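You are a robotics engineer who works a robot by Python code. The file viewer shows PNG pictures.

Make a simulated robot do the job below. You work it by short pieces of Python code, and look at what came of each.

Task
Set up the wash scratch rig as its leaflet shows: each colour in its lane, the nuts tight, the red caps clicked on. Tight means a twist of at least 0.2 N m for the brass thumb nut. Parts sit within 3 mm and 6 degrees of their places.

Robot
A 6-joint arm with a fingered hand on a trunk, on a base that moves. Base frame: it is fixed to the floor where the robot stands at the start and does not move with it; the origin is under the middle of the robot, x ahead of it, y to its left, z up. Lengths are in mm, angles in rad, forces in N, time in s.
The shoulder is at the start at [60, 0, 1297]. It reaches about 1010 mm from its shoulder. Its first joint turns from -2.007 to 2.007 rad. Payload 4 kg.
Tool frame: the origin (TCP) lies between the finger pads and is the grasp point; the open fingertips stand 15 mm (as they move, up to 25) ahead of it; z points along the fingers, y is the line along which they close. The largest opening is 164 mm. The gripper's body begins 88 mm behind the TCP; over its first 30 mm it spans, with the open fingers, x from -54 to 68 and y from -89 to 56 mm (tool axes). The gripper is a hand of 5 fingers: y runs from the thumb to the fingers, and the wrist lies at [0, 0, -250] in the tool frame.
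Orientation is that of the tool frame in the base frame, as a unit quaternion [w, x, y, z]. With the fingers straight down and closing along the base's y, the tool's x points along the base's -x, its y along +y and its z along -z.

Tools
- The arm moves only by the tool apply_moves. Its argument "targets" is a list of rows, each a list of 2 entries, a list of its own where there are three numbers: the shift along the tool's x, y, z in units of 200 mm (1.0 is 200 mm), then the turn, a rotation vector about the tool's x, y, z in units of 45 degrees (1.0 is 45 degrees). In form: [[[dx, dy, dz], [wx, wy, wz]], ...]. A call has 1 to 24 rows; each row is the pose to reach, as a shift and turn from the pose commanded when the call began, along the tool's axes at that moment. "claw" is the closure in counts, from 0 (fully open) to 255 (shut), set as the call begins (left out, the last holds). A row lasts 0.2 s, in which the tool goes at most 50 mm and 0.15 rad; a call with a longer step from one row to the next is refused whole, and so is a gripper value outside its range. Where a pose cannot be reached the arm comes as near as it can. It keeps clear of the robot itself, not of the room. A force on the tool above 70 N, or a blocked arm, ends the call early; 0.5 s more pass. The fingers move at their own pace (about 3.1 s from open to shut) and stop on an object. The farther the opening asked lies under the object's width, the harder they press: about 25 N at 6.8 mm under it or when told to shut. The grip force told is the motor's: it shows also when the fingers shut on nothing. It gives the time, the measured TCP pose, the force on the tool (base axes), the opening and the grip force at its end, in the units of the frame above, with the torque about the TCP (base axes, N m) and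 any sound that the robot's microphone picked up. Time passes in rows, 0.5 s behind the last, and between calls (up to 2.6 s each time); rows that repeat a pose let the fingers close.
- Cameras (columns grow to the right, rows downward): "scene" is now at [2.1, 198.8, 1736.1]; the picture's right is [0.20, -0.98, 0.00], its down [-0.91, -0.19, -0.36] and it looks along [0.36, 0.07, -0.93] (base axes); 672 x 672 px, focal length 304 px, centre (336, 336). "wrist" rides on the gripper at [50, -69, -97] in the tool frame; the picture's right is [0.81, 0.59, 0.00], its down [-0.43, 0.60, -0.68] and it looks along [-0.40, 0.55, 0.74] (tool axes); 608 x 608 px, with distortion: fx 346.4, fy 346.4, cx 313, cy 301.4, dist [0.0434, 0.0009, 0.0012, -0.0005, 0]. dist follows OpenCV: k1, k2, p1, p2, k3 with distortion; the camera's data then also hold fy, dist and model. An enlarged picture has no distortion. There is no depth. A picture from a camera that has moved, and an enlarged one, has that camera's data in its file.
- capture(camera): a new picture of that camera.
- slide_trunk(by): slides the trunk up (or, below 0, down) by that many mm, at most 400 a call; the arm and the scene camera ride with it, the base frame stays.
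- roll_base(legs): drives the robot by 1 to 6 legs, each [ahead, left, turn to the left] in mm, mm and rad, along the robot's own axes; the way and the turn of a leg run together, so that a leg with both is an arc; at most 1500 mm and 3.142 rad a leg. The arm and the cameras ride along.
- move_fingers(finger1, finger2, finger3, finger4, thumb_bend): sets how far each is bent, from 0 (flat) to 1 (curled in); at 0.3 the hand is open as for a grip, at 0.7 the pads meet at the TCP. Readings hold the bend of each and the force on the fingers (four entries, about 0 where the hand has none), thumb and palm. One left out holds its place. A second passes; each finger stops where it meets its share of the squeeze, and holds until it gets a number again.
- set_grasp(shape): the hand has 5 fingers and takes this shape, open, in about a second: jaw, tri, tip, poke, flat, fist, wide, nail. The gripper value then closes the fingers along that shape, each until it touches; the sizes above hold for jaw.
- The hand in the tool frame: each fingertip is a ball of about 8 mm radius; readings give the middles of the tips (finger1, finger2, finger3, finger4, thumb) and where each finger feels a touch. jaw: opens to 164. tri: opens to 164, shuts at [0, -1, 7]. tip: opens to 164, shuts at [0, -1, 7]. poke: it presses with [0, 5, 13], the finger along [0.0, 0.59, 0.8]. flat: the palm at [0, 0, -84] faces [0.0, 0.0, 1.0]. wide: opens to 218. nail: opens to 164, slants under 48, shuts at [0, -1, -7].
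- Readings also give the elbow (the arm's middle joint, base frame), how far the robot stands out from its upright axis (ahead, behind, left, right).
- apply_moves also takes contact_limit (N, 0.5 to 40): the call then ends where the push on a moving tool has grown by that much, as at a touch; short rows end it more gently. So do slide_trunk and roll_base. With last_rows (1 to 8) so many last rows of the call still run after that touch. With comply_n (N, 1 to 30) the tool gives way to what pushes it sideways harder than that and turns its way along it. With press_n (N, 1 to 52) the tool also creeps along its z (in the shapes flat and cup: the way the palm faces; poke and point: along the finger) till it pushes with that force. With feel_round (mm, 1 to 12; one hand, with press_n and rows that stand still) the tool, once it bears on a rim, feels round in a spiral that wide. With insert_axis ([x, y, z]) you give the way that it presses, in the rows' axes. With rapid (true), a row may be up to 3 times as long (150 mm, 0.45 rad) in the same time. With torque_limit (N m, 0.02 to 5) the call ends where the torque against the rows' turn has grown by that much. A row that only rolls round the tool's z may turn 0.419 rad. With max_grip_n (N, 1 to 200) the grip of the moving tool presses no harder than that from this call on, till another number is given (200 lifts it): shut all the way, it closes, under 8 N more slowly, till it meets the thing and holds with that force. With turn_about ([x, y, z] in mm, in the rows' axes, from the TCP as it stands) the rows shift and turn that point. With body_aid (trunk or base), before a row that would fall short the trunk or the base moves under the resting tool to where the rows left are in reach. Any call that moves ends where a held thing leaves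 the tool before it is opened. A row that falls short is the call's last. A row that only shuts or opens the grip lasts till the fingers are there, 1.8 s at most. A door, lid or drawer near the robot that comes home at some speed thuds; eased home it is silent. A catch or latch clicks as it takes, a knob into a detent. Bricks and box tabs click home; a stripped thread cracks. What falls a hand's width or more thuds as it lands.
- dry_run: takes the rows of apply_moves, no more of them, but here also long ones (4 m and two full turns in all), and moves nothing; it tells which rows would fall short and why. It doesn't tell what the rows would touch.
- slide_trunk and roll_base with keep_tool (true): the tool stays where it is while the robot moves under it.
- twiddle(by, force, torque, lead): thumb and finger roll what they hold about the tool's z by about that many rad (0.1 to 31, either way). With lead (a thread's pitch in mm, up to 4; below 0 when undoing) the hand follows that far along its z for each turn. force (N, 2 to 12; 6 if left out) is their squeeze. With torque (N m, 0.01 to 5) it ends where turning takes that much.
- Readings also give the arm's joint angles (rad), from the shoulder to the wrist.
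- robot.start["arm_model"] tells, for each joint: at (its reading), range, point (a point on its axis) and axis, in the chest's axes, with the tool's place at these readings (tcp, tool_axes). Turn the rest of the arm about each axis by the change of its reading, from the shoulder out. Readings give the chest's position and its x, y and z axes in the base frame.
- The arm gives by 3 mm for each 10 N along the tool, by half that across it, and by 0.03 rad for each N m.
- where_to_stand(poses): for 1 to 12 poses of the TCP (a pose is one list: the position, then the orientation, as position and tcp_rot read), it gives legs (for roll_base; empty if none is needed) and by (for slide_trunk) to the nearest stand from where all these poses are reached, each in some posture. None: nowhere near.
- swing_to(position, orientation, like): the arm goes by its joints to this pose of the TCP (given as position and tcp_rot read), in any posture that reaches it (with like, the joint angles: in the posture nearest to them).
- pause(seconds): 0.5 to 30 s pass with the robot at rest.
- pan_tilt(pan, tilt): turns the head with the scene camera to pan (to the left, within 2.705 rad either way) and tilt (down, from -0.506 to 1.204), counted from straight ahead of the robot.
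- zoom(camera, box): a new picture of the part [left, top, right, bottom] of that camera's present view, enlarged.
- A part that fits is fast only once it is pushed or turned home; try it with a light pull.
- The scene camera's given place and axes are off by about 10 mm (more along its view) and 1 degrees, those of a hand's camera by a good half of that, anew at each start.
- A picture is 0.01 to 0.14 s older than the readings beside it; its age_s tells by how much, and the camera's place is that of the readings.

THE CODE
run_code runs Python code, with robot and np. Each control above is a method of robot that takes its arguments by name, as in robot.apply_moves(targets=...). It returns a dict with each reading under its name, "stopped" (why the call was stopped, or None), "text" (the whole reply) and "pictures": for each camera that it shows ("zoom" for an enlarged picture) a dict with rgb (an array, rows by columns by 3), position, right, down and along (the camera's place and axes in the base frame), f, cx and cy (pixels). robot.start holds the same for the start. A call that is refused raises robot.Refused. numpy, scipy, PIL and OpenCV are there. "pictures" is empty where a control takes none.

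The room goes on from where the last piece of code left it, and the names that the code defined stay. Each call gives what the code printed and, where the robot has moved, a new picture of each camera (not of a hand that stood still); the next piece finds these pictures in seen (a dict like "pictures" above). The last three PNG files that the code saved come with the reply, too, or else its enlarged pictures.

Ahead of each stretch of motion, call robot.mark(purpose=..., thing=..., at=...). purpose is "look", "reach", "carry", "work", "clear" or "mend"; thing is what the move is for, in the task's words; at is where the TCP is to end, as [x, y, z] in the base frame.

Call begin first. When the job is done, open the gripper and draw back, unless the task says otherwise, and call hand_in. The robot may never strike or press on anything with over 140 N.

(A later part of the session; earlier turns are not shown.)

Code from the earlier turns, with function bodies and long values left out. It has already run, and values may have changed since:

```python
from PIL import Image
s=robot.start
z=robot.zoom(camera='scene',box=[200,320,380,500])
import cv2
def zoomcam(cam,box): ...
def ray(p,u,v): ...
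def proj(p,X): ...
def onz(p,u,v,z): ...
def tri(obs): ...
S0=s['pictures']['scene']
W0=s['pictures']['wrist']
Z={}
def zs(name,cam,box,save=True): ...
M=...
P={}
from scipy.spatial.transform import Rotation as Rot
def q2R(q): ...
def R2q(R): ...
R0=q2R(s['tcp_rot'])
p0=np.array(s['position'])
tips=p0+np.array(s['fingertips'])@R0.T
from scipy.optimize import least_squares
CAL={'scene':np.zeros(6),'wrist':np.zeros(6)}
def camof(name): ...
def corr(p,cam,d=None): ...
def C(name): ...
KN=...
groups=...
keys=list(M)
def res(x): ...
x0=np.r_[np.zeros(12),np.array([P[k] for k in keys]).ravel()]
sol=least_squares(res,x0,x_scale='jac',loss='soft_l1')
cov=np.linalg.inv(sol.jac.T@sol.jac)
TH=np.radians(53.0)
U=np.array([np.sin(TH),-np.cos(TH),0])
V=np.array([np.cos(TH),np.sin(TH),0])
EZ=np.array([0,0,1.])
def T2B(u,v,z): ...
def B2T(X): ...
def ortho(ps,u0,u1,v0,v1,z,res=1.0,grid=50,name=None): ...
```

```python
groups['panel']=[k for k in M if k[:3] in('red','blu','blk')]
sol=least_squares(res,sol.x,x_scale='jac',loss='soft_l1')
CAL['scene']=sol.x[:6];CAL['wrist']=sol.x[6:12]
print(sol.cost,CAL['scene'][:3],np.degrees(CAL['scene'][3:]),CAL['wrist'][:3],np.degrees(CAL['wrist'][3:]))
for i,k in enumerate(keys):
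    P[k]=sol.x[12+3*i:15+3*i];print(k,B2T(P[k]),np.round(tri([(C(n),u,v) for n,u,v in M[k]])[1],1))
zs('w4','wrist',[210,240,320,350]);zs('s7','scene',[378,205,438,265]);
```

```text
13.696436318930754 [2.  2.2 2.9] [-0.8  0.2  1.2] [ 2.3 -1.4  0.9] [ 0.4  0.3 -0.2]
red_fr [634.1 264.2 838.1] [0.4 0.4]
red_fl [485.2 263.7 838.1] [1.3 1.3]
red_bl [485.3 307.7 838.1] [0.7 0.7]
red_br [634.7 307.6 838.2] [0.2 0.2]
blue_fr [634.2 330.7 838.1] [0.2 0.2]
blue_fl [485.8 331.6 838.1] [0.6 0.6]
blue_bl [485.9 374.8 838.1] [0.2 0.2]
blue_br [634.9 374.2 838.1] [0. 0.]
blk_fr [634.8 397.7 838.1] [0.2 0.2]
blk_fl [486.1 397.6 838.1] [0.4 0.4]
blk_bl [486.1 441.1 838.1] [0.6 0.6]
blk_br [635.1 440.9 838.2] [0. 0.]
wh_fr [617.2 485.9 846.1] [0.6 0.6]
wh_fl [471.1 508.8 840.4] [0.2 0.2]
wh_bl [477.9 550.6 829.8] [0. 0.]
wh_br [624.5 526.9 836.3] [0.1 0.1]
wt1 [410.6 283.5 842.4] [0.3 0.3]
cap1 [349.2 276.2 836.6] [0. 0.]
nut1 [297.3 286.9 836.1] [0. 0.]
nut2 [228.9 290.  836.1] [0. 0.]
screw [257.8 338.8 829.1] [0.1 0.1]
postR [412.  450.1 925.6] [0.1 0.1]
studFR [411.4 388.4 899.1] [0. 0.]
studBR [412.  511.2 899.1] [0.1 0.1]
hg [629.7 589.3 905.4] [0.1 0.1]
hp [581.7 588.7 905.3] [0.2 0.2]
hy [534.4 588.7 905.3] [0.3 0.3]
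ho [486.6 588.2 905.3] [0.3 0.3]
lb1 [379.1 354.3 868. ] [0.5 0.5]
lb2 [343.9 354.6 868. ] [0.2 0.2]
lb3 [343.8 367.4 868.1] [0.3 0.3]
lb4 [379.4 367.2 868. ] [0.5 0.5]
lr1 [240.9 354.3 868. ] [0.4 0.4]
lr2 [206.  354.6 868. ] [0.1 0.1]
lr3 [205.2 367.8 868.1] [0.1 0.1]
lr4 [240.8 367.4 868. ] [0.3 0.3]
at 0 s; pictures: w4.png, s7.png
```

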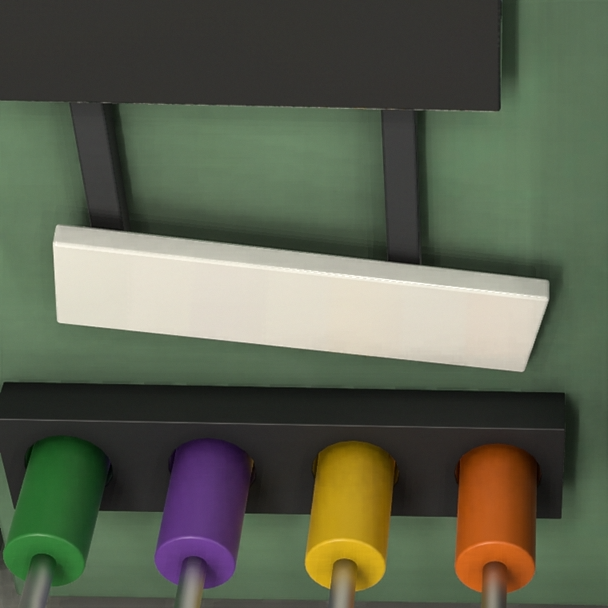

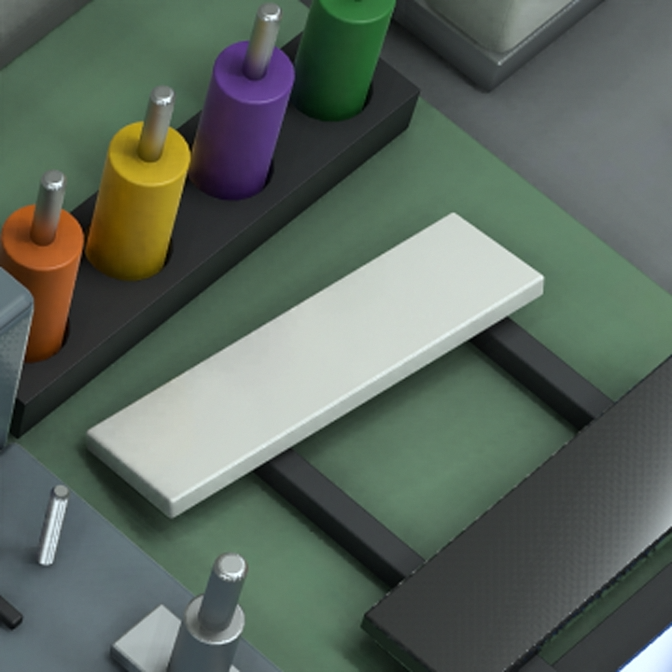

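```python
AM=s['arm_model']
def fk(q):
    p=np.array(AM['tcp'],float);R=np.array(AM['tool_axes'],float).T
    for j in range(6,-1,-1):
        a=np.array(AM['axis'][j]);
        if not a.any(): continue
        Rj=Rot.from_rotvec(a/np.linalg.norm(a)*(q[j]-AM['at'][j])).as_matrix();c=np.array(AM['point'][j])
        p=c+Rj@(p-c);R=Rj@R
    return p,R
lo=np.array([r[0] for r in AM['range']]);hi=np.array([r[1] for r in AM['range']])
def Rtool(psi):
    # tool down; psi = direction of the tool's y in the table frame (deg from u, counter-clockwise)
    a=np.radians(psi);y=np.cos(a)*U+np.sin(a)*V;z=-EZ
    return np.stack([np.cross(y,z),y,z],1)
def ik(pb,Rb,base,q0=None):
    bx,by,h,cz=base;Rz=Rot.from_rotvec([0,0,h]).as_matrix()
    pc=Rz.T@(pb-[bx,by,cz]);Rc=Rz.T@Rb
    idx=[0,1,3,4,5,6]
    q=np.array(AM['at']) if q0 is None else np.array(q0,float)
    q[0]=-np.arctan2(pc[1],pc[0]-58)
    def f(x):
        qq=q.copy();qq[idx]=x;p,R=fk(qq)
        return np.r_[p-pc,200*Rot.from_matrix(R@Rc.T).as_rotvec(),3*x[3]]
    r=least_squares(f,q[idx]);q[idx]=r.x
    return q,np.linalg.norm(r.fun[:6])
keyp={'green':(630,589,890),'greenup':(630,589,1000),'wtL':(-260,440,835),'wtLup':(-240,420,960),'nut2':(229,290,835),'nut2up':(229,300,960),'red':(560,286,835),'bar':(-140,275,835),'nutBL':(105,511,890),'nutFR':(411,388,890),'rig':(260,450,880)}
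for (u0,v0,cz) in [(230,-30,1297),(250,-80,1230),(230,-70,1230),(240,-80,1260)]:
    b=T2B(u0,v0,0);print(u0,v0,cz)
    for k,t in keyp.items():
        q,e=ik(T2B(*t),Rtool(180),(b[0],b[1],TH,cz));print('  ',k,np.round(q,2).tolist(),round(e,1))
print(B2T(onz(C('s0'),345,358,1190)),onz(C('s0'),345,358,1190))
```

```text
230 -30 1297
   green [0.62, 1.28, 0.0, 0.97, -0.0, 0.89, -2.19] 0.0
   greenup [0.62, 1.06, 0.0, 1.08, -0.0, 1.0, -2.19] 0.0
   wtL [-0.87, 1.26, 0.0, 1.17, 0.0, 0.71, -0.7] 0.0
   wtLup [-0.88, 0.93, 0.0, 1.45, 0.0, 0.76, -0.69] 0.0
   nut2 [-0.01, 0.89, 0.0, 2.44, 0.0, -0.19, -1.57] 0.0
   nut2up [-0.01, 0.41, 0.0, 2.59, -0.0, 0.14, -1.56] 0.0
   red [0.91, 0.93, 0.0, 2.03, -0.01, 0.18, -2.47] 0.0
   bar [-0.98, 0.96, 0.0, 1.94, 0.0, 0.24, -0.59] 0.0
   nutBL [-0.25, 0.88, 0.0, 1.84, -0.0, 0.42, -1.32] 0.0
   nutFR [0.47, 0.77, 0.0, 2.15, -0.0, 0.23, -2.03] 0.0
   rig [0.07, 0.81, 0.0, 2.07, -0.0, 0.25, -1.64] 0.0
250 -80 1230
   green [0.56, 1.25, 0.0, 0.83, -0.0, 1.06, -2.13] 0.0
   greenup [0.56, 1.08, 0.0, 0.88, -0.0, 1.19, -2.13] 0.0
   wtL [-0.84, 1.25, 0.0, 0.99, 0.0, 0.9, -0.74] 0.0
   wtLup [-0.84, 0.93, 0.0, 1.25, 0.0, 0.96, -0.73] 0.0
   nut2 [-0.07, 0.66, 0.0, 2.42, -0.01, 0.07, -1.5] 0.0
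   nut2up [-0.07, 0.24, 0.0, 2.48, -0.0, 0.42, -1.5] 0.0
   red [0.79, 0.77, 0.0, 2.06, -0.0, 0.32, -2.36] 0.0
   bar [-0.92, 0.84, 0.0, 1.88, 0.0, 0.42, -0.65] 0.0
   nutBL [-0.27, 0.81, 0.0, 1.7, -0.0, 0.63, -1.3] 0.0
   nutFR [0.37, 0.63, 0.0, 2.09, -0.0, 0.42, -1.94] 0.0
   rig [0.02, 0.7, 0.0, 1.98, -0.0, 0.46, -1.59] 0.0
230 -70 1230
   green [0.59, 1.26, 0.0, 0.81, -0.0, 1.07, -2.16] 0.0
   greenup [0.59, 1.09, 0.0, 0.86, -0.0, 1.2, -2.16] 0.0
   wtL [-0.83, 1.18, 0.0, 1.13, 0.0, 0.83, -0.74] 0.0
   wtLup [-0.83, 0.87, 0.0, 1.36, 0.0, 0.91, -0.74] 0.0
   nut2 [-0.0, 0.65, 0.0, 2.45, -0.01, 0.04, -1.56] 0.0
   nut2up [-0.0, 0.22, 0.0, 2.51, -0.0, 0.41, -1.56] 0.0
   red [0.84, 0.78, 0.0, 2.03, -0.0, 0.33, -2.4] 0.0
   bar [-0.91, 0.81, 0.0, 1.95, 0.0, 0.38, -0.66] 0.0
   nutBL [-0.24, 0.79, 0.0, 1.76, -0.0, 0.6, -1.33] 0.0
   nutFR [0.42, 0.63, 0.0, 2.1, -0.0, 0.42, -1.99] 0.0
   rig [0.06, 0.69, 0.0, 2.01, -0.0, 0.44, -1.63] 0.0
240 -80 1260
   green [0.57, 1.34, 0.0, 0.74, -0.0, 1.06, -2.14] 0.0
   greenup [0.57, 1.14, 0.0, 0.83, -0.0, 1.17, -2.14] 0.0
   wtL [-0.83, 1.29, 0.0, 0.99, 0.0, 0.86, -0.75] 0.0
   wtLup [-0.83, 0.96, 0.0, 1.28, 0.0, 0.9, -0.74] 0.0
   nut2 [-0.04, 0.76, 0.0, 2.38, -0.01, 0.0, -1.53] 0.1
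   nut2up [-0.04, 0.34, 0.0, 2.47, -0.0, 0.33, -1.53] 0.0
   red [0.81, 0.86, 0.0, 2.0, -0.0, 0.29, -2.37] 0.0
   bar [-0.91, 0.9, 0.0, 1.87, 0.0, 0.37, -0.66] 0.0
   nutBL [-0.25, 0.87, 0.0, 1.69, -0.0, 0.58, -1.32] 0.0
   nutFR [0.39, 0.71, 0.0, 2.06, -0.0, 0.37, -1.96] 0.0
   rig [0.04, 0.78, 0.0, 1.96, -0.0, 0.41, -1.61] 0.0
[   1.2  266.1 1190. ] [ 161.1  211.8 1190. ]
at 0 s; pictures: none, as the robot has not moved
```

```python
LAST={}
def upd(r,show=True):
    global LAST
    LAST=r
    if show:
        R=q2R(r['tcp_rot']);y=B2T(R[:,1])
        print('t=%.1f'%r['time'],'T',B2T(r['position']),'psi %.1f'%np.degrees(np.arctan2(y[1],y[0])),'tilt',np.round(np.degrees(B2T(R[:,2])[:2]),1),'F',B2T(r['ft_force']),'Tq',np.round(B2T(r['wrist_torque']),2).tolist(),'w',r['gripper_width'],'g',r['finger_force'],'ff',r['finger forces'],'stop:',r['stopped'],r.get('sound',''))
    return r
b=T2B(250,-90,0)[:2]-np.array([2.2,0.5]);th=TH
A=np.array([[np.sin(th),-(1-np.cos(th))],[1-np.cos(th),np.sin(th)]])/th
leg=np.linalg.solve(A,b);print(leg)
robot.mark(purpose='reach',thing='panels',at=[float(x) for x in T2B(372,412,1100)])
r=upd(robot.roll_base(legs=[[float(leg[0]),float(leg[1]),float(th)]]));print(r['robot x, y, heading'])
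r=upd(robot.slide_trunk(by=-90))
r=upd(robot.pan_tilt(pan=-0.45,tilt=1.05));print(r['text'])
```

```text
[  29.9 -273. ]
t=2.6 T [ 367.8  414.4 1188.3] psi 179.5 tilt [ 0.1 -0.2] F [-0.4  0.2  0.8] Tq [-0.02, -0.02, 0.01] w 163.9 g 0.0 ff [0.0, 0.0, 0.1, 0.1, 0.1, 0.0] stop: None 
[138.3, -218.1, 0.918]
t=4.3 T [ 366.5  414.4 1098.3] psi 179.5 tilt [ 0.2 -0.1] F [ 0.3  0.5 -0.1] Tq [0.02, -0.04, 0.02] w 163.9 g 0.0 ff [0.0, 0.0, 0.0, 0.0, 0.0, 0.1] stop: None 
t=5.7 T [ 366.5  414.4 1097.8] psi 179.5 tilt [ 0.2 -0.1] F [ 0.9 -0.8 -0.5] Tq [-0.01, -0.02, 0.02] w 163.9 g 0.1 ff [0.0, 0.1, 0.1, 0.0, 0.1, 0.0] stop: None 
time: 5.7
position: [542.1, 110.4, 1097.8]
tcp_rot: [0.0, -0.442, 0.897, -0.002]
ft_force: [0.2, -1.2, -0.5]
wrist_torque: [-0.02, -0.01, 0.02]
gripper_width: 163.9
finger_force: 0.1
shape: jaw
bend: [0.3, 0.3, 0.3, 0.3, 0.3]
finger forces: [0.0, 0.1, 0.1, 0.0, 0.1, 0.0]
fingertips: [[85.5, -28.3, 7.1], [53.2, 72.9, 7.0], [-53.3, 73.4, 6.8], [-84.7, -27.8, 7.4], [0.2, -89.9, 6.7]]
joint angles: [0.264, 0.19, 0.0, 1.983, -0.002, 0.969, -1.834]
elbow: [261.4, -106.0, 1544.2]
trunk travel left (down, up): [-735.0, 255.0]
robot x, y, heading: [138.3, -218.1, 0.918]
stands out: [602.0, 313.0, 308.0, 308.0]
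chest position: [139.9, -216.6, 1206.8]
chest axes: [[0.6083, 0.7937, -0.0011], [-0.7937, 0.6083, -0.0005], [0.0003, 0.0011, 1.0]]
head pan, tilt: [-0.449, 1.051]
at 6 s; pictures: scene, wrist
```

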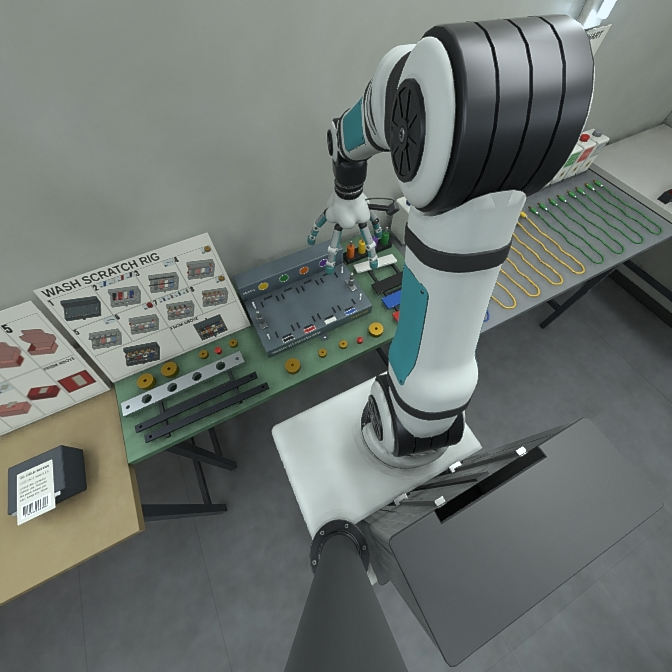

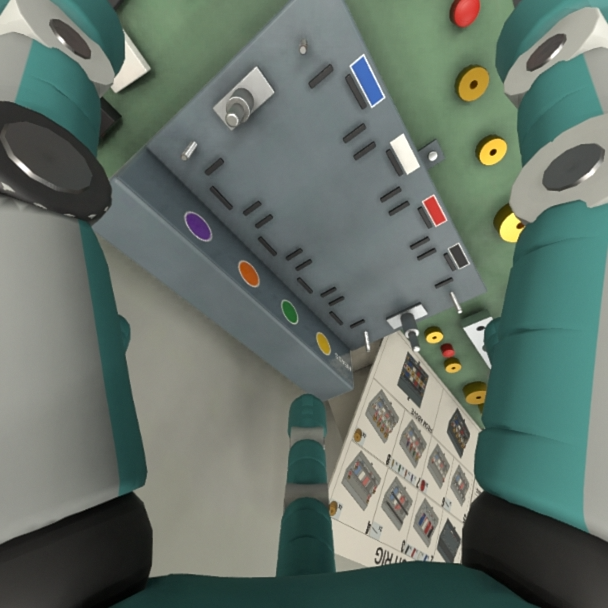

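```python
POSE={}
def zs(name,cam,box,save=True):
    p=zoomcam(cam,box);Z[name]=p;POSE[name]=LAST
    if save: Image.fromarray(p['rgb']).save(name+'.png')
    return p
zs('w5','wrist',[170,10,400,240]);zs('w6','wrist',[300,200,510,410]);zs('w7','wrist',[340,0,540,200]);
R=q2R(LAST['tcp_rot']);p=np.array(LAST['position']);W=seen['wrist']
print(R.T@(W['position']-p), np.round(R.T@W['right'],4).tolist(),np.round(R.T@W['down'],4).tolist(),np.round(R.T@W['along'],4).tolist())
```

```text
[ 49.1 -69.7 -97.9] [0.8095, 0.5871, -0.0025] [-0.4326, 0.5936, -0.6786] [-0.397, 0.5504, 0.7345]
at 6 s; pictures: w5.png, w6.png, w7.png
```

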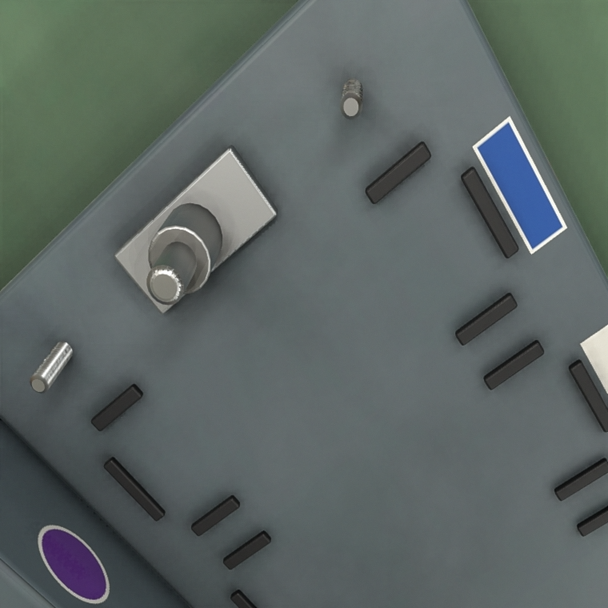

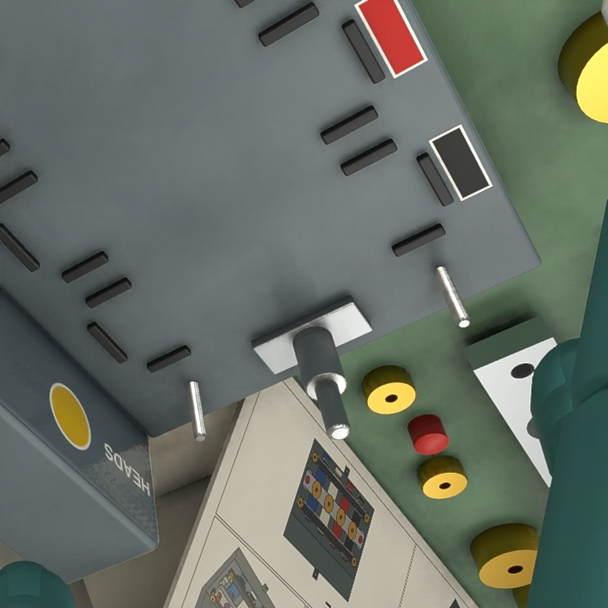

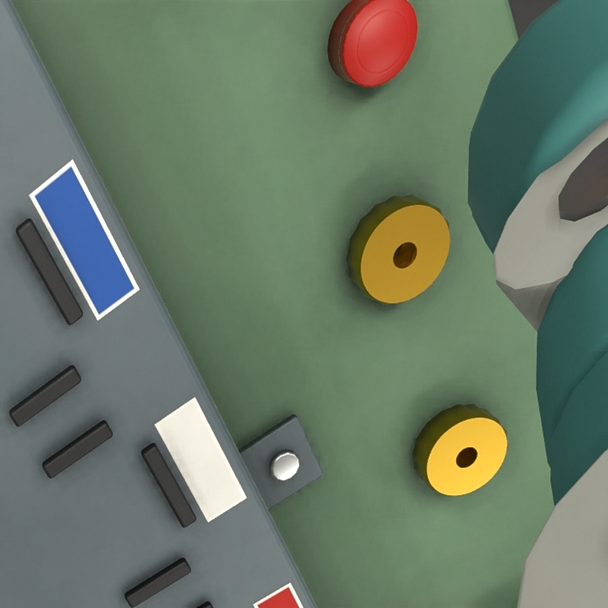

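```python
zs('s8','scene',[245,250,385,390]);zs('s9','scene',[115,320,275,480]);zs('s10','scene',[295,170,415,290]);
```

```text
at 6 s; pictures: s8.png, s9.png, s10.png
```

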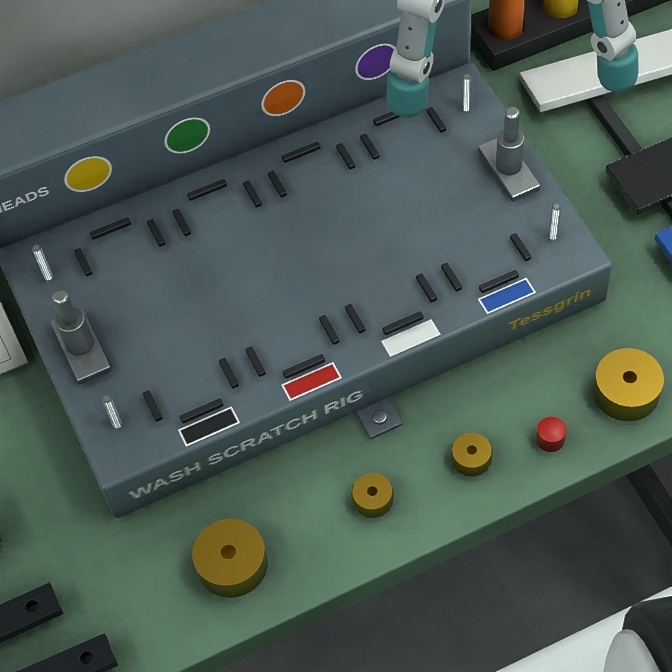

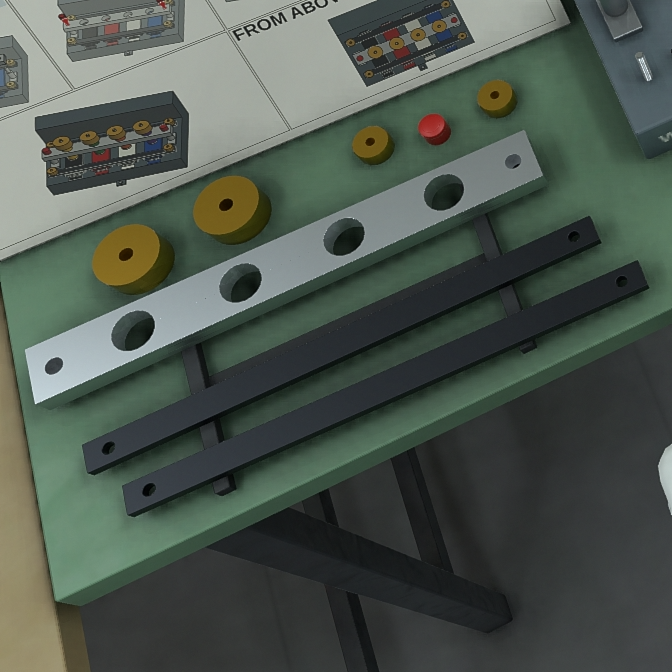

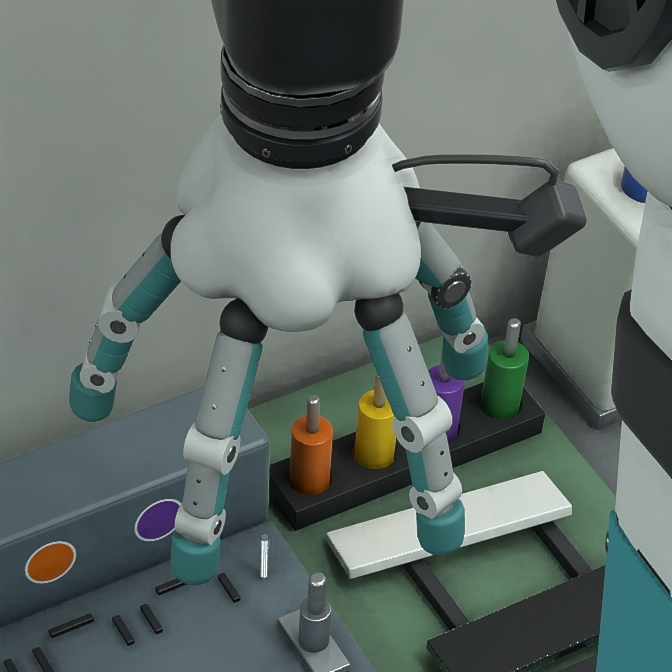

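```python
Z['sleft']=z['pictures']['zoom']
def add(n,**kw):
    for k,(u,v) in kw.items():
        M.setdefault(k,[]);M[k]=[o for o in M[k] if o[0]!=n]+[(n,u,v)]
add('w5',studFR=(351,107),postR=(164,286),studBR=(38,385),lb1=(511,117),lb2=(568,228),lb3=(533,254),lb4=(472,146))
add('w6',lr2=(428,60),lr3=(394,78),lk1=(462,125),lk2=(492,186),lk3=(461,200),lk4=(429,139),studFL=(464,323),postL=(339,433),studBL=(200,437.5),nut3=(391,398),nut4=(445,485.5),cap2=(431,442),wt3=(514,569),brR=(522,371))
add('w7',nut1=(405,255),nut2=(466.5,457.5),screw=(286,467),lr1=(291,583),cap1=(381,38))
add('s8',studBR=(466,77),postR=(513,112),studFR=(556,207),studBL=(37,249),postL=(59,297),studFL=(108,400),lb1=(536,295),lb2=(486,313),lb3=(478,297),lb4=(527,279),lr1=(341,380),lr2=(288,399),lr3=(282,382),lr4=(335,363),lk1=(239,425),lk2=(184,445),lk3=(178,427),lk4=(233,408),screw=(379.5,417),nut1=(471.5,450),nut2=(372,491),cap1=(551.5,430),wt1=(630,377),wt2=(228,551.5))
add('s9',nut3=(494.5,95),nut4=(370,142),cap2=(432,125.5),wt3=(226,204.5),wt4=(126,254),brR=(513,161.5),brL=(54,365),b1R=(574,236),b1L=(108.5,448),b2R=(621.5,281.5),b2L=(149,489.5))
add('s3',studBL=(166,305),postL=(245,364),studFL=(330,471),lk1=(471,456),lk2=(420,499),lk3=(403,482),lk4=(454,440),nut3=(108,567),cap2=(41,632),brR=(182.5,653),wt2=(500.5,609))
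add('s10',ho=(313,398),hg=(514,322),wh_fr=(572,505),wh_fl=(351,571),wh_bl=(327,533),wh_br=(545,472))
add('sleft',wt4=(134,328.5),wt3=(200.5,264),nut4=(296,177),brL=(121.5,437.5),b1R=(505,212.5),b1L=(196.5,489),b2L=(247,512.5))
t1=np.array(LAST['position'])+np.array(LAST['fingertips'])@q2R(LAST['tcp_rot']).T
KN=KN[:5]+[('s10',441,533,t1[0],1.5),('s10',196,562,t1[1],1.5),('s10',91,400,t1[2],1.5),('s10',465,359,t1[4],1.5)]
groups={'panel':[k for k in M if k[:3] in('red','blu','blk')],'deck':[k for k in M if k[:2] in('lb','lr','lk')],'heads':['hg','hp','hy','ho'],'nut':['nut1','nut2','nut3','nut4'],'stud':['studFR','studBR','studFL','studBL'],'post':['postR','postL'],'wt':['wt1','wt2','wt3','wt4'],'cap':['cap1','cap2'],'br':['brR','brL'],'bar':['b1R','b1L','b2R','b2L']}
ST={}   # per-station pose noise
def stkey(n): return (n[0],)+tuple(np.round(Z[n]['position'],1))
def C(n):
    return corr(Z[n],camof(n),CAL[camof(n)]+ST.get(stkey(n),np.zeros(6)))
def BA(sp=0.6,sr=0.0015,verbose=True):
    keys=list(M);names=sorted({o[0] for k in M for o in M[k]}|{o[0] for o in KN});sts=sorted({stkey(n) for n in names})
    for k in keys:
        if k not in P: P[k]=tri([(C(n),u,v) for n,u,v in M[k]])[0] if len(M[k])>1 else onz(C(M[k][0][0]),*M[k][0][1:],840)
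    by={n:[(i,u,v) for i,k in enumerate(keys) for (m,u,v) in M[k] if m==n] for n in names};ns=len(sts)
    si={n:sts.index(stkey(n)) for n in names}
    def f(x):
        ds,dw=x[:6],x[6:12];S=x[12:12+6*ns].reshape(-1,6);X=x[12+6*ns:].reshape(-1,3)
        r=[ds[:3]/8,ds[3:]/0.015,dw[:3]/4,dw[3:]/0.008,S[:,:3].ravel()/sp,S[:,3:].ravel()/sr]
        cs={n:corr(Z[n],camof(n),(ds if n[0]=='s' else dw)+S[si[n]]) for n in names}
        for n in names:
            if by[n]:
                a=np.array(by[n]);r.append(((proj(cs[n],X[a[:,0].astype(int)])-a[:,1:])/1.0).ravel())
        for n,u,v,Xk,sg in KN:
            o,d=ray(cs[n],u,v);r.append(np.cross(Xk-o,d)/sg/1.5)
        for g in groups.values():
            zz=np.array([X[keys.index(k),2] for k in g if k in keys]);r.append((zz-zz.mean())/0.2)
        return np.concatenate(r)
    x0=np.r_[CAL['scene'],CAL['wrist'],np.array([ST.get(k,np.zeros(6)) for k in sts]).ravel(),np.array([P[k] for k in keys]).ravel()]
    sol=least_squares(f,x0,x_scale='jac',loss='soft_l1',max_nfev=40)
    CAL['scene']=sol.x[:6];CAL['wrist']=sol.x[6:12]
    for i,k in enumerate(sts): ST[k]=sol.x[12+6*i:18+6*i]
    sd=np.sqrt(np.diag(np.linalg.inv(sol.jac.T@sol.jac)))
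    print('cost',round(sol.cost,1),'n',len(sol.fun),'scene',CAL['scene'][:3],np.round(np.degrees(CAL['scene'][3:]),2).tolist(),'wrist',CAL['wrist'][:3],np.round(np.degrees(CAL['wrist'][3:]),2).tolist(),'sd',sd[6:9])
    for k in sts: print('  st',k[0],ST[k][:3],np.round(np.degrees(ST[k][3:]),2).tolist())
    for i,k in enumerate(keys):
        P[k]=sol.x[12+6*ns+3*i:15+6*ns+3*i]
        if verbose is True or (verbose and k in verbose): print(k,B2T(P[k]),sd[12+6*ns+3*i:15+6*ns+3*i],np.array([np.linalg.norm(proj(C(n),P[k])[0]-[u,v]) for n,u,v in M[k]]))
BA()
```

```text
cost 60.3 n 427 scene [ 0.8  4.2 -0.3] [-0.82, 0.1, 0.92] wrist [ 1.4 -2.1  0.9] [0.22, 0.67, -0.49] sd [1.5 1.3 1.1]
  st s [ 0.1  0.  -0.2] [0.02, 0.02, 0.01]
  st s [-0.1  0.   0.2] [-0.03, -0.02, -0.01]
  st w [ 0.1 -0.2 -0.1] [0.02, -0.04, 0.03]
  st w [-0.   0.2  0.2] [-0.01, 0.07, -0.05]
red_fr [632.9 265.4 838.1] [2.3 1.3 2.8] [0.3 0.5]
red_fl [484.2 263.9 838.1] [1.7 1.1 2.8] [1.4 3.7]
red_bl [484.  308.2 838.1] [1.8 1.  2.8] [0.7 2.5]
red_br [633.2 308.8 838.1] [2.4 1.3 2.8] [0.8 1.8]
blue_fr [632.6 331.9 838.1] [2.5 1.3 2.8] [0.3 0.6]
blue_fl [484.2 332.  838.1] [1.8 1.  2.8] [1.  1.3]
blue_bl [484.  375.2 838.1] [1.9 1.1 2.8] [0.5 0.9]
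blue_br [633.1 375.3 838.1] [2.6 1.4 2.8] [0.4 0.7]
blk_fr [632.8 398.9 838.1] [2.6 1.4 2.8] [0.6 0.8]
blk_fl [484.1 398.1 838.1] [2.  1.1 2.8] [0.7 0.8]
blk_bl [483.8 441.7 838.1] [2.1 1.2 2.8] [0.7 1.8]
blk_br [632.9 442.2 838.1] [2.7 1.5 2.8] [0.6 1.2]
wh_fr [614.6 487.2 846.8] [2.8 1.5 3. ] [0.3 2.  0.9]
wh_fl [468.5 509.4 840.3] [2.2 1.4 2.9] [0.4 0.5 0.5]
wh_bl [474.9 551.2 829.9] [2.4 1.6 2.9] [0.2 0.3 0.5]
wh_br [621.7 527.8 836.5] [3.  1.7 3.1] [0.7 0.2 1.2]
wt1 [409.4 283.6 841.7] [1.5 0.8 2.7] [0.4 0.4 0.3]
cap1 [348.  275.7 835.3] [1.3 0.8 2.7] [1.1 0.5 0.8 0.7]
nut1 [295.6 286.7 834.7] [1.2 0.9 2.7] [0.4 0.2 0.4 0. ]
nut2 [226.9 289.5 834.8] [1.1 1.  2.7] [0.4 0.3 0.4 0.2]
screw [255.5 338.3 828.3] [1.2 1.  2.8] [0.4 0.2 0.5 0.4]
postR [409.4 450.1 926.1] [1.7 1.1 2.3] [1.3 0.7 0.4 0.7]
studFR [409.4 388.6 898.8] [1.5 0.9 2.4] [0.2 0.4 0.2 0.3]
studBR [409.1 511.7 898.7] [1.9 1.3 2.4] [0.7 0.7 0.4 1.1]
hg [626.6 590.8 905.5] [2.9 1.8 2.5] [0.1 0.6 0.7]
hp [578.6 589.9 905.5] [2.7 1.7 2.5] [0.5 0.5]
hy [531.3 589.7 905.5] [2.5 1.7 2.5] [0.8 0.6]
ho [483.4 589.6 905.5] [2.4 1.7 2.5] [1.3 0.6 2.1]
lb1 [377.3 354.5 866.9] [1.4 0.9 2.5] [1.  1.4 0.3 2.2]
lb2 [341.9 354.6 867. ] [1.3 0.9 2.5] [0.2 0.9 0.5 1.2]
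lb3 [341.9 367.2 867.1] [1.4 0.9 2.5] [1.2 1.3 0.8 2. ]
lb4 [377.8 367.5 866.9] [1.4 0.9 2.5] [0.4 1.7 0.5 1.4]
lr1 [238.5 354.  866.9] [1.2 1.1 2.5] [0.5 1.  0.8 1.7]
lr2 [203.3 354.2 867. ] [1.2 1.2 2.5] [0.9 1.  0.2 2.3]
lr3 [203.4 367.2 867.1] [1.2 1.2 2.5] [3.2 0.4 0.3 2.2]
lr4 [238.6 366.8 867. ] [1.2 1.2 2.5] [0.6 0.9 2.2]
lk1 [168.9 353.9 867. ] [1.2 1.3 2.5] [0.2 1.9 0.9]
lk2 [133.7 354.5 867. ] [1.2 1.4 2.5] [0.7 1.6 0.5]
lk3 [134.  367.1 867. ] [1.2 1.4 2.5] [0.8 2.1 0.4]
lk4 [169.7 366.3 866.9] [1.2 1.3 2.5] [0.9 1.3 1.2]
studFL [101.9 387.5 898.8] [1.3 1.5 2.4] [0.6 1.8 0.7]
postL [101.3 449.3 926.2] [1.4 1.7 2.3] [0.3 0.8 0.9]
studBL [101.4 510.8 898.7] [1.6 1.9 2.4] [0.4 1.  0.2]
nut3 [ -2.5 444.  834.8] [1.6 2.1 2.7] [0.2 0.3 0.3]
nut4 [-93.3 448.3 834.8] [1.9 2.4 2.7] [0.3 0.2 0.6]
cap2 [-50.2 440.2 835.2] [1.7 2.2 2.7] [0.5 0.4 0.5]
wt3 [-193.   442.2  841.7] [2.2 2.8 2.8] [0.5 0.1 0.7]
brR [ -5.7 379.7 847.9] [1.5 1.9 2.7] [0.4 0.4 0.2]
wt2 [130.5 289.5 841.7] [1.2 1.3 2.8] [0.1 0.1]
wt4 [-261.2  436.4  841.7] [2.5 3.  2.8] [0.3 0.3]
brL [-313.7  375.8  847.9] [2.6 3.1 2.8] [0.5 0.5]
b1R [ 12.9 311.1 840. ] [1.5 1.8 3.2] [0.3 0.3]
b1L [-295.4  310.1  840. ] [2.6 3.  3.2] [0.2 0.3]
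b2R [ 30.4 266.  840. ] [1.6 1.8 3.2] [0.]
b2L [-277.5  272.5  840. ] [2.5 2.9 3.2] [0.1 0.2]
at 6 s; pictures: none, as the robot has not moved
```

```python
zs('w8','wrist',[150,20,480,350],False)
ortho([C('w8'),C('w6'),C('w5')],80,440,340,560,869.5,0.25,grid=20,name='deck')
zs('s11','scene',[235,235,395,395])
```

```text
at 6 s; pictures: deck.png, s11.png
```

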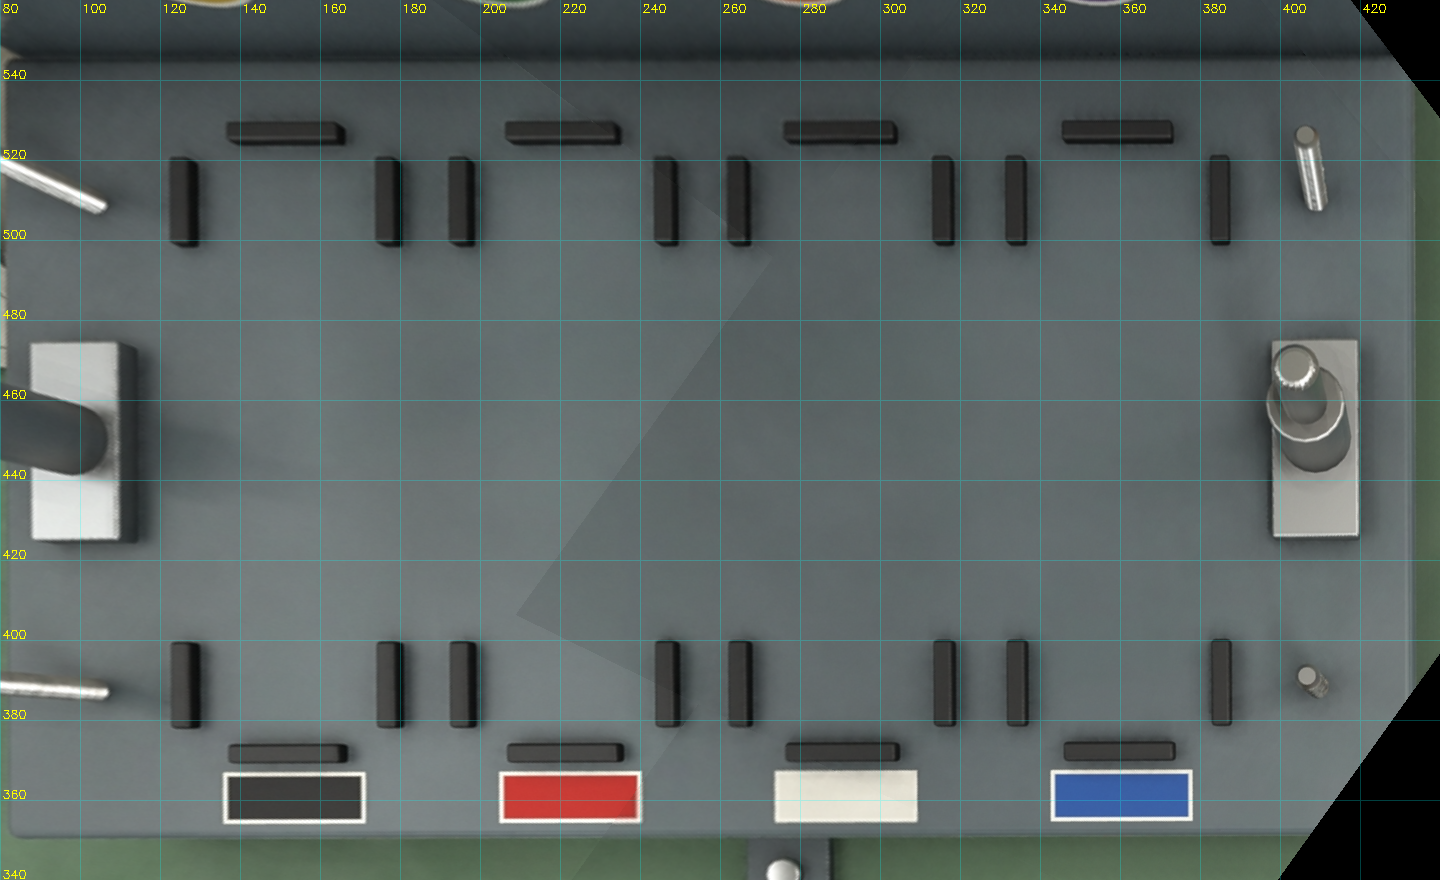

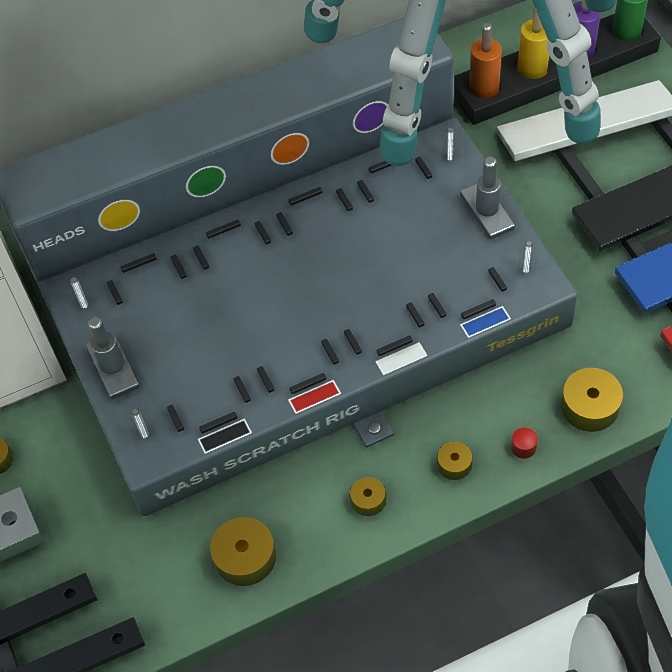

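```python
from scipy.spatial.transform import Slerp
def onv(p,u,v,vv):
    o,d=ray(p,u,v);t=(vv-o@V)/(d@V);return B2T(o+t*d)
def onu(p,u,v,uu):
    o,d=ray(p,u,v);t=(uu-o@U)/(d@U);return B2T(o+t*d)
print('wall top',onv(C('s11'),25,213,546),onv(C('s11'),450,58,546),'foot',onv(C('s11'),143,516,351),onv(C('s11'),572,326,351))
CMD={'p':np.array(LAST['position'],float),'R':q2R(LAST['tcp_rot'])}
def claw_of(w): return int(round(np.clip(255*(1-w/164),0,255)))
def RT(psi,tu=0,tv=0):
    # tool down, then leaned so that its z points tu, tv degrees toward +u, +v
    return Rot.from_rotvec(np.radians(tv)*U-np.radians(tu)*V).as_matrix()@Rtool(psi)
def plan(wps,vmax=42,wmax=0.135,blend=35,acc=16,vend=None):
    # wps: list of (position in the base frame, R or None); corners are rounded, the turn is spread between given R's
    ps=[CMD['p']]+[np.array(w[0],float) for w in wps];Rs=[CMD['R']]+[w[1] for w in wps]
    L=np.r_[0,np.cumsum([max(np.linalg.norm(ps[i+1]-ps[i]),1e-3) for i in range(len(wps))])]
    if Rs[-1] is None: Rs[-1]=[r for r in Rs if r is not None][-1]
    ki=[i for i,r in enumerate(Rs) if r is not None]
    sl=Slerp(L[ki],Rot.from_matrix(np.array([Rs[i] for i in ki])))
    ss=np.linspace(0,L[-1],600);Pp=np.stack([np.interp(ss,L,np.array(ps)[:,j]) for j in range(3)],1)
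    for i in range(1,len(ps)-1):
        b=min(blend,0.5*(L[i]-L[i-1]),0.5*(L[i+1]-L[i]));m=np.abs(ss-L[i])<b
        a=ps[i]+(ps[i-1]-ps[i])*b/(L[i]-L[i-1]);c=ps[i]+(ps[i+1]-ps[i])*b/(L[i+1]-L[i]);t=((ss[m]-L[i]+b)/(2*b))[:,None]
        Pp[m]=(1-t)**2*a+2*t*(1-t)*ps[i]+t*t*c
    RR=sl(np.clip(ss,0,L[-1]));dl=np.linalg.norm(np.diff(Pp,axis=0),axis=1);da=(RR[:-1].inv()*RR[1:]).magnitude()
    de=np.maximum(np.maximum(dl,da*vmax/wmax),1e-9);E=np.r_[0,np.cumsum(de)];Em=(E[1:]+E[:-1])/2
    vel=np.minimum(vmax,np.minimum(np.sqrt(2*acc*(Em+1)),np.sqrt(2*(vend or acc)*(E[-1]-Em+0.5))))
    T=np.r_[0,np.cumsum(de/vel)];n=max(1,int(np.ceil(T[-1]-1e-6)));sk=np.interp(np.arange(1,n+1)*T[-1]/n,T,ss)
    return [(np.array([np.interp(x,ss,Pp[:,j]) for j in range(3)]),sl(min(x,L[-1])).as_matrix()) for x in sk]
def rows_of(poses):
    return [[(CMD['R'].T@(p-CMD['p'])/200).tolist(),(Rot.from_matrix(CMD['R'].T@R).as_rotvec()/(np.pi/4)).tolist()] for p,R in poses]
def run(poses,k=0.5,show=True,**kw):
    if 'w' in kw: kw['claw']=claw_of(kw.pop('w'))
    while poses:
        n=len(poses) if len(poses)<=24 else min(24,(len(poses)+1)//2)
        part,poses=poses[:n],poses[n:]
        r=robot.apply_moves(targets=rows_of(part),**kw);kw.pop('claw',None)
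        pm,Rm=np.array(r['position'],float),q2R(r['tcp_rot'])
        if r['stopped'] or 'press_n' in kw or 'comply_n' in kw:
            CMD['p'],CMD['R']=pm,Rm;poses=[]
        else:
            p,R=part[-1];e=pm-p;er=Rot.from_matrix(Rm@R.T).as_rotvec()
            if show and (np.linalg.norm(e)>2 or np.linalg.norm(er)>0.012): print('  off by',B2T(e),np.degrees(B2T(er)))
            CMD['p']=p+k*e;CMD['R']=Rot.from_rotvec(k*er).as_matrix()@R
        upd(r,show)
    ex=[l for l in r['text'].split('\n') if l.split(':')[0] not in s]
    if ex and show: print('  |',ex)
    return r
def go(*wps,pl={},hold=0,**kw):
    W=[(T2B(*w[:3]),(None if len(w)<4 else (w[3] if isinstance(w[3],np.ndarray) else RT(*w[3:])))) for w in wps]
    ps=plan(W,**pl);return run(ps+[ps[-1]]*hold,**kw)
def mark(purpose,thing,t): robot.mark(purpose=purpose,thing=thing,at=[round(float(x),1) for x in T2B(*t[:3])])
def here(): return B2T(CMD['p'])
mark('reach','red panel',(558.5,289.5,845))
r=upd(robot.set_grasp(shape='tri'));print(r['fingertips'],r['bend'])
zs('s12','scene',[295,170,415,290])
```

```text
wall top [ 89.2 546.  943.4] [425.9 546.  936.5] foot [ 77.7 351.  824.2] [432.4 351.  824.2]
t=6.6 T [ 367.6  413.6 1097. ] psi 179.5 tilt [ 0.2 -0.1] F [-0.3  0.2  0.1] Tq [-0.02, -0.03, 0.02] w 163.9 g 0.1 ff [0.1, 0.1, 0.0, 0.0, 0.1, 0.0] stop: None 
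[[110.0, -35.4, -8.8], [53.2, 72.9, 7.0], [-53.3, 73.4, 6.8], [-109.8, -36.1, -7.9], [0.2, -89.9, 6.7]] [0.08, 0.3, 0.3, 0.08, 0.21]
at 7 s; pictures: scene, wrist, s12.png
```

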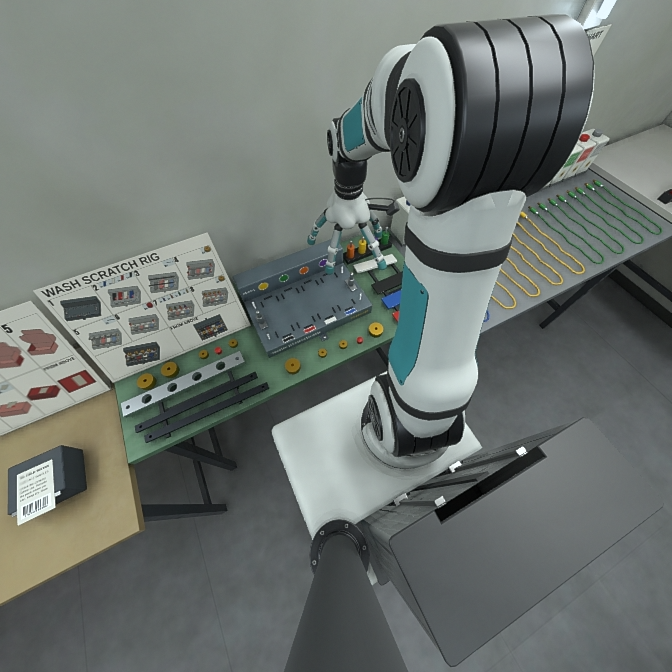

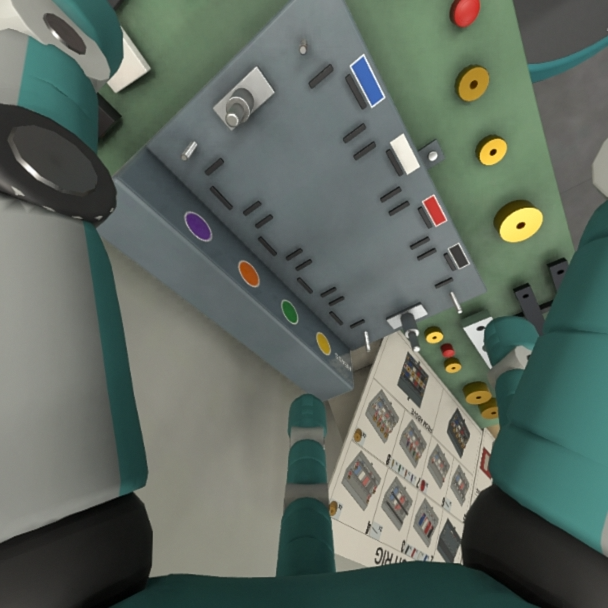

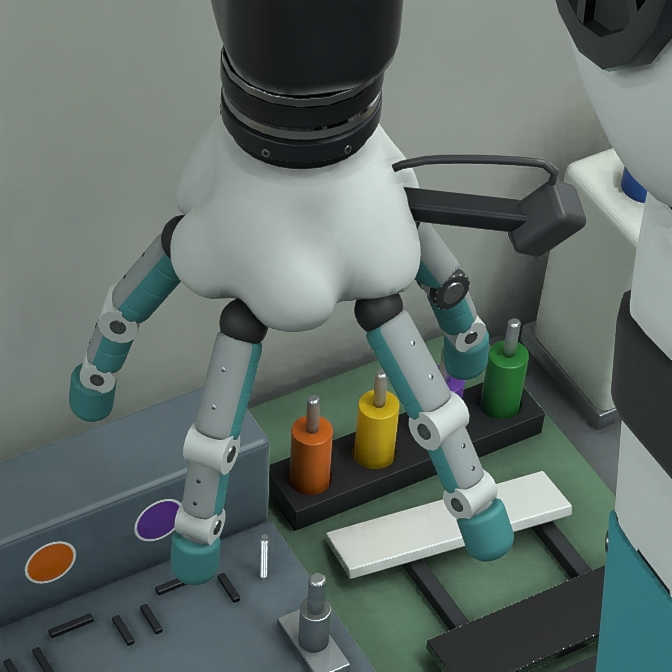

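```python
r=go((530,300,1010,90),(558.5,289.3,900,90),w=64)
print(r['fingertips'],r['bend'],r['joint angles'])
Z['w9']=robot.capture(camera='wrist')['pictures']['wrist']
zs('s13','scene',[360,240,480,360])
```

```text
t=11.0 T [559.  288.8 900.7] psi 90.3 tilt [-0.1 -0.1] F [ 0.7 -0.6 -0.8] Tq [0.01, -0.02, -0.01] w 63.2 g 0.1 ff [0.0, 0.0, 0.0, 0.1, 0.0, 0.0] stop: None 
  | ["joints allow a turn about the tool's z of: [3.665, -2.094]"]
[[113.3, -36.9, -11.1], [22.6, 32.1, 7.0], [-23.5, 31.9, 6.1], [-112.8, -37.1, -10.7], [0.3, -40.5, 6.8]] [0.0, 0.54, 0.55, 0.0, 0.55] [0.773, 0.555, 0.0, 2.08, 0.003, 0.508, -0.787]
at 11 s; pictures: scene, wrist, s13.png
```

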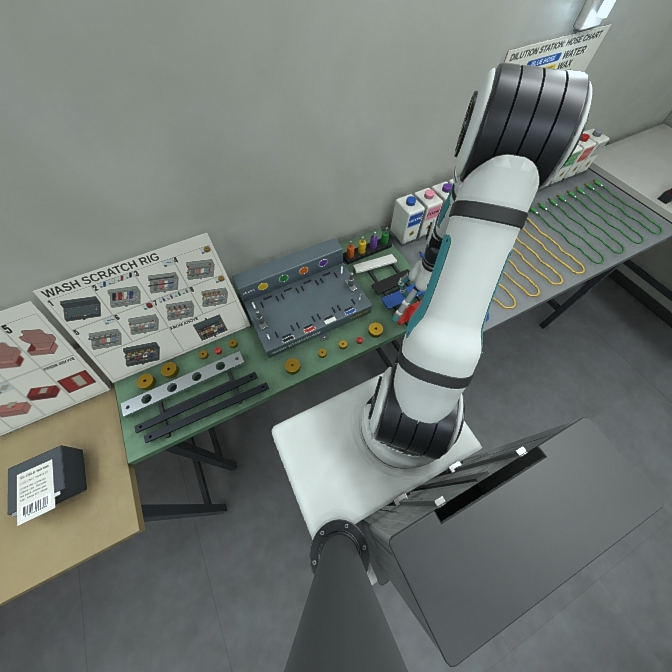

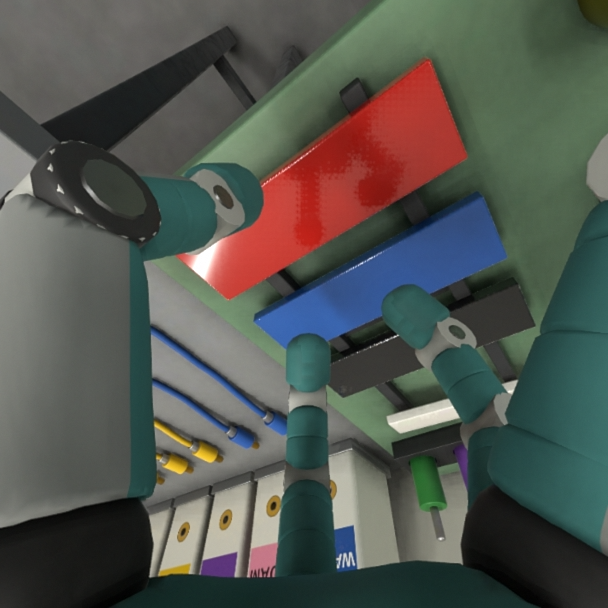

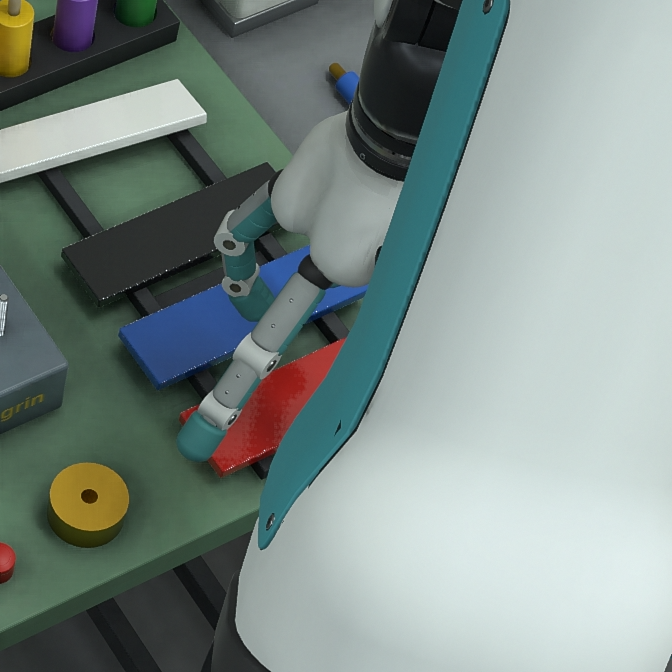

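```python
POSE['w9']=LAST
def toolcam(n):
    # camera n expressed in the tool frame of its picture
    p=C(n);r=POSE[n];R=q2R(r['tcp_rot']);q=dict(p);q['position']=R.T@(p['position']-np.array(r['position']))
    for k in('right','down','along'): q[k]=R.T@p[k]
    return q
def onfinger(n,u,v,ang,off):
    p=toolcam(n);o,d=ray(p,u,v);a=np.radians(ang);e=np.array([np.cos(a),np.sin(a),0]);nn=np.array([-e[1],e[0],0])
    sg=np.sign(o@nn);t=(sg*off-o@nn)/(d@nn);X=o+t*d;return np.array([X@e,X[2]])
print('f2 scene PIP',onfinger('s13',230,244,54,9),'DIP',onfinger('s13',236,288,54,9),'MCP',onfinger('s13',279,188,54,0))
print('f2 wrist DIP',onfinger('w9',457,330,54,9),'tip',onfinger('w9',407,308,54,0))
print('thumb DIP',onfinger('w9',224,196,-90,9),'PIP',onfinger('w9',112,186,-90,10))
print('f1 scene PIP',onfinger('s13',272,364,-18,9),'DIP',onfinger('s13',233,418,-18,9),'MCP',onfinger('s13',316,271,-18,0),'tip',onfinger('s13',197,441,-18,0))
print(proj(toolcam('w9'),np.array(LAST['fingertips'])))
zs('w10','wrist',[170,140,490,460]);zs('w11','wrist',[330,40,560,270]);zs('w12','wrist',[310,260,550,500]);
```

```text
f2 scene PIP [ 65.  -44.4] DIP [ 55.3 -12.3] MCP [ 50.3 -86.9]
f2 wrist DIP [57.8 -6.3] tip [46.  10.8]
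thumb DIP [46.6 -6.7] PIP [ 65.8 -37.4]
f1 scene PIP [ 85.2 -60.9] DIP [109.3 -38.7] MCP [ 50.5 -94.6] tip [122.1 -21.7]
[[ 785.7 -153.2]
 [ 393.4  311.5]
 [ 302.2  355.1]
 [  17.2  384.3]
 [ 226.1  207. ]]
at 11 s; pictures: w10.png, w11.png, w12.png
```

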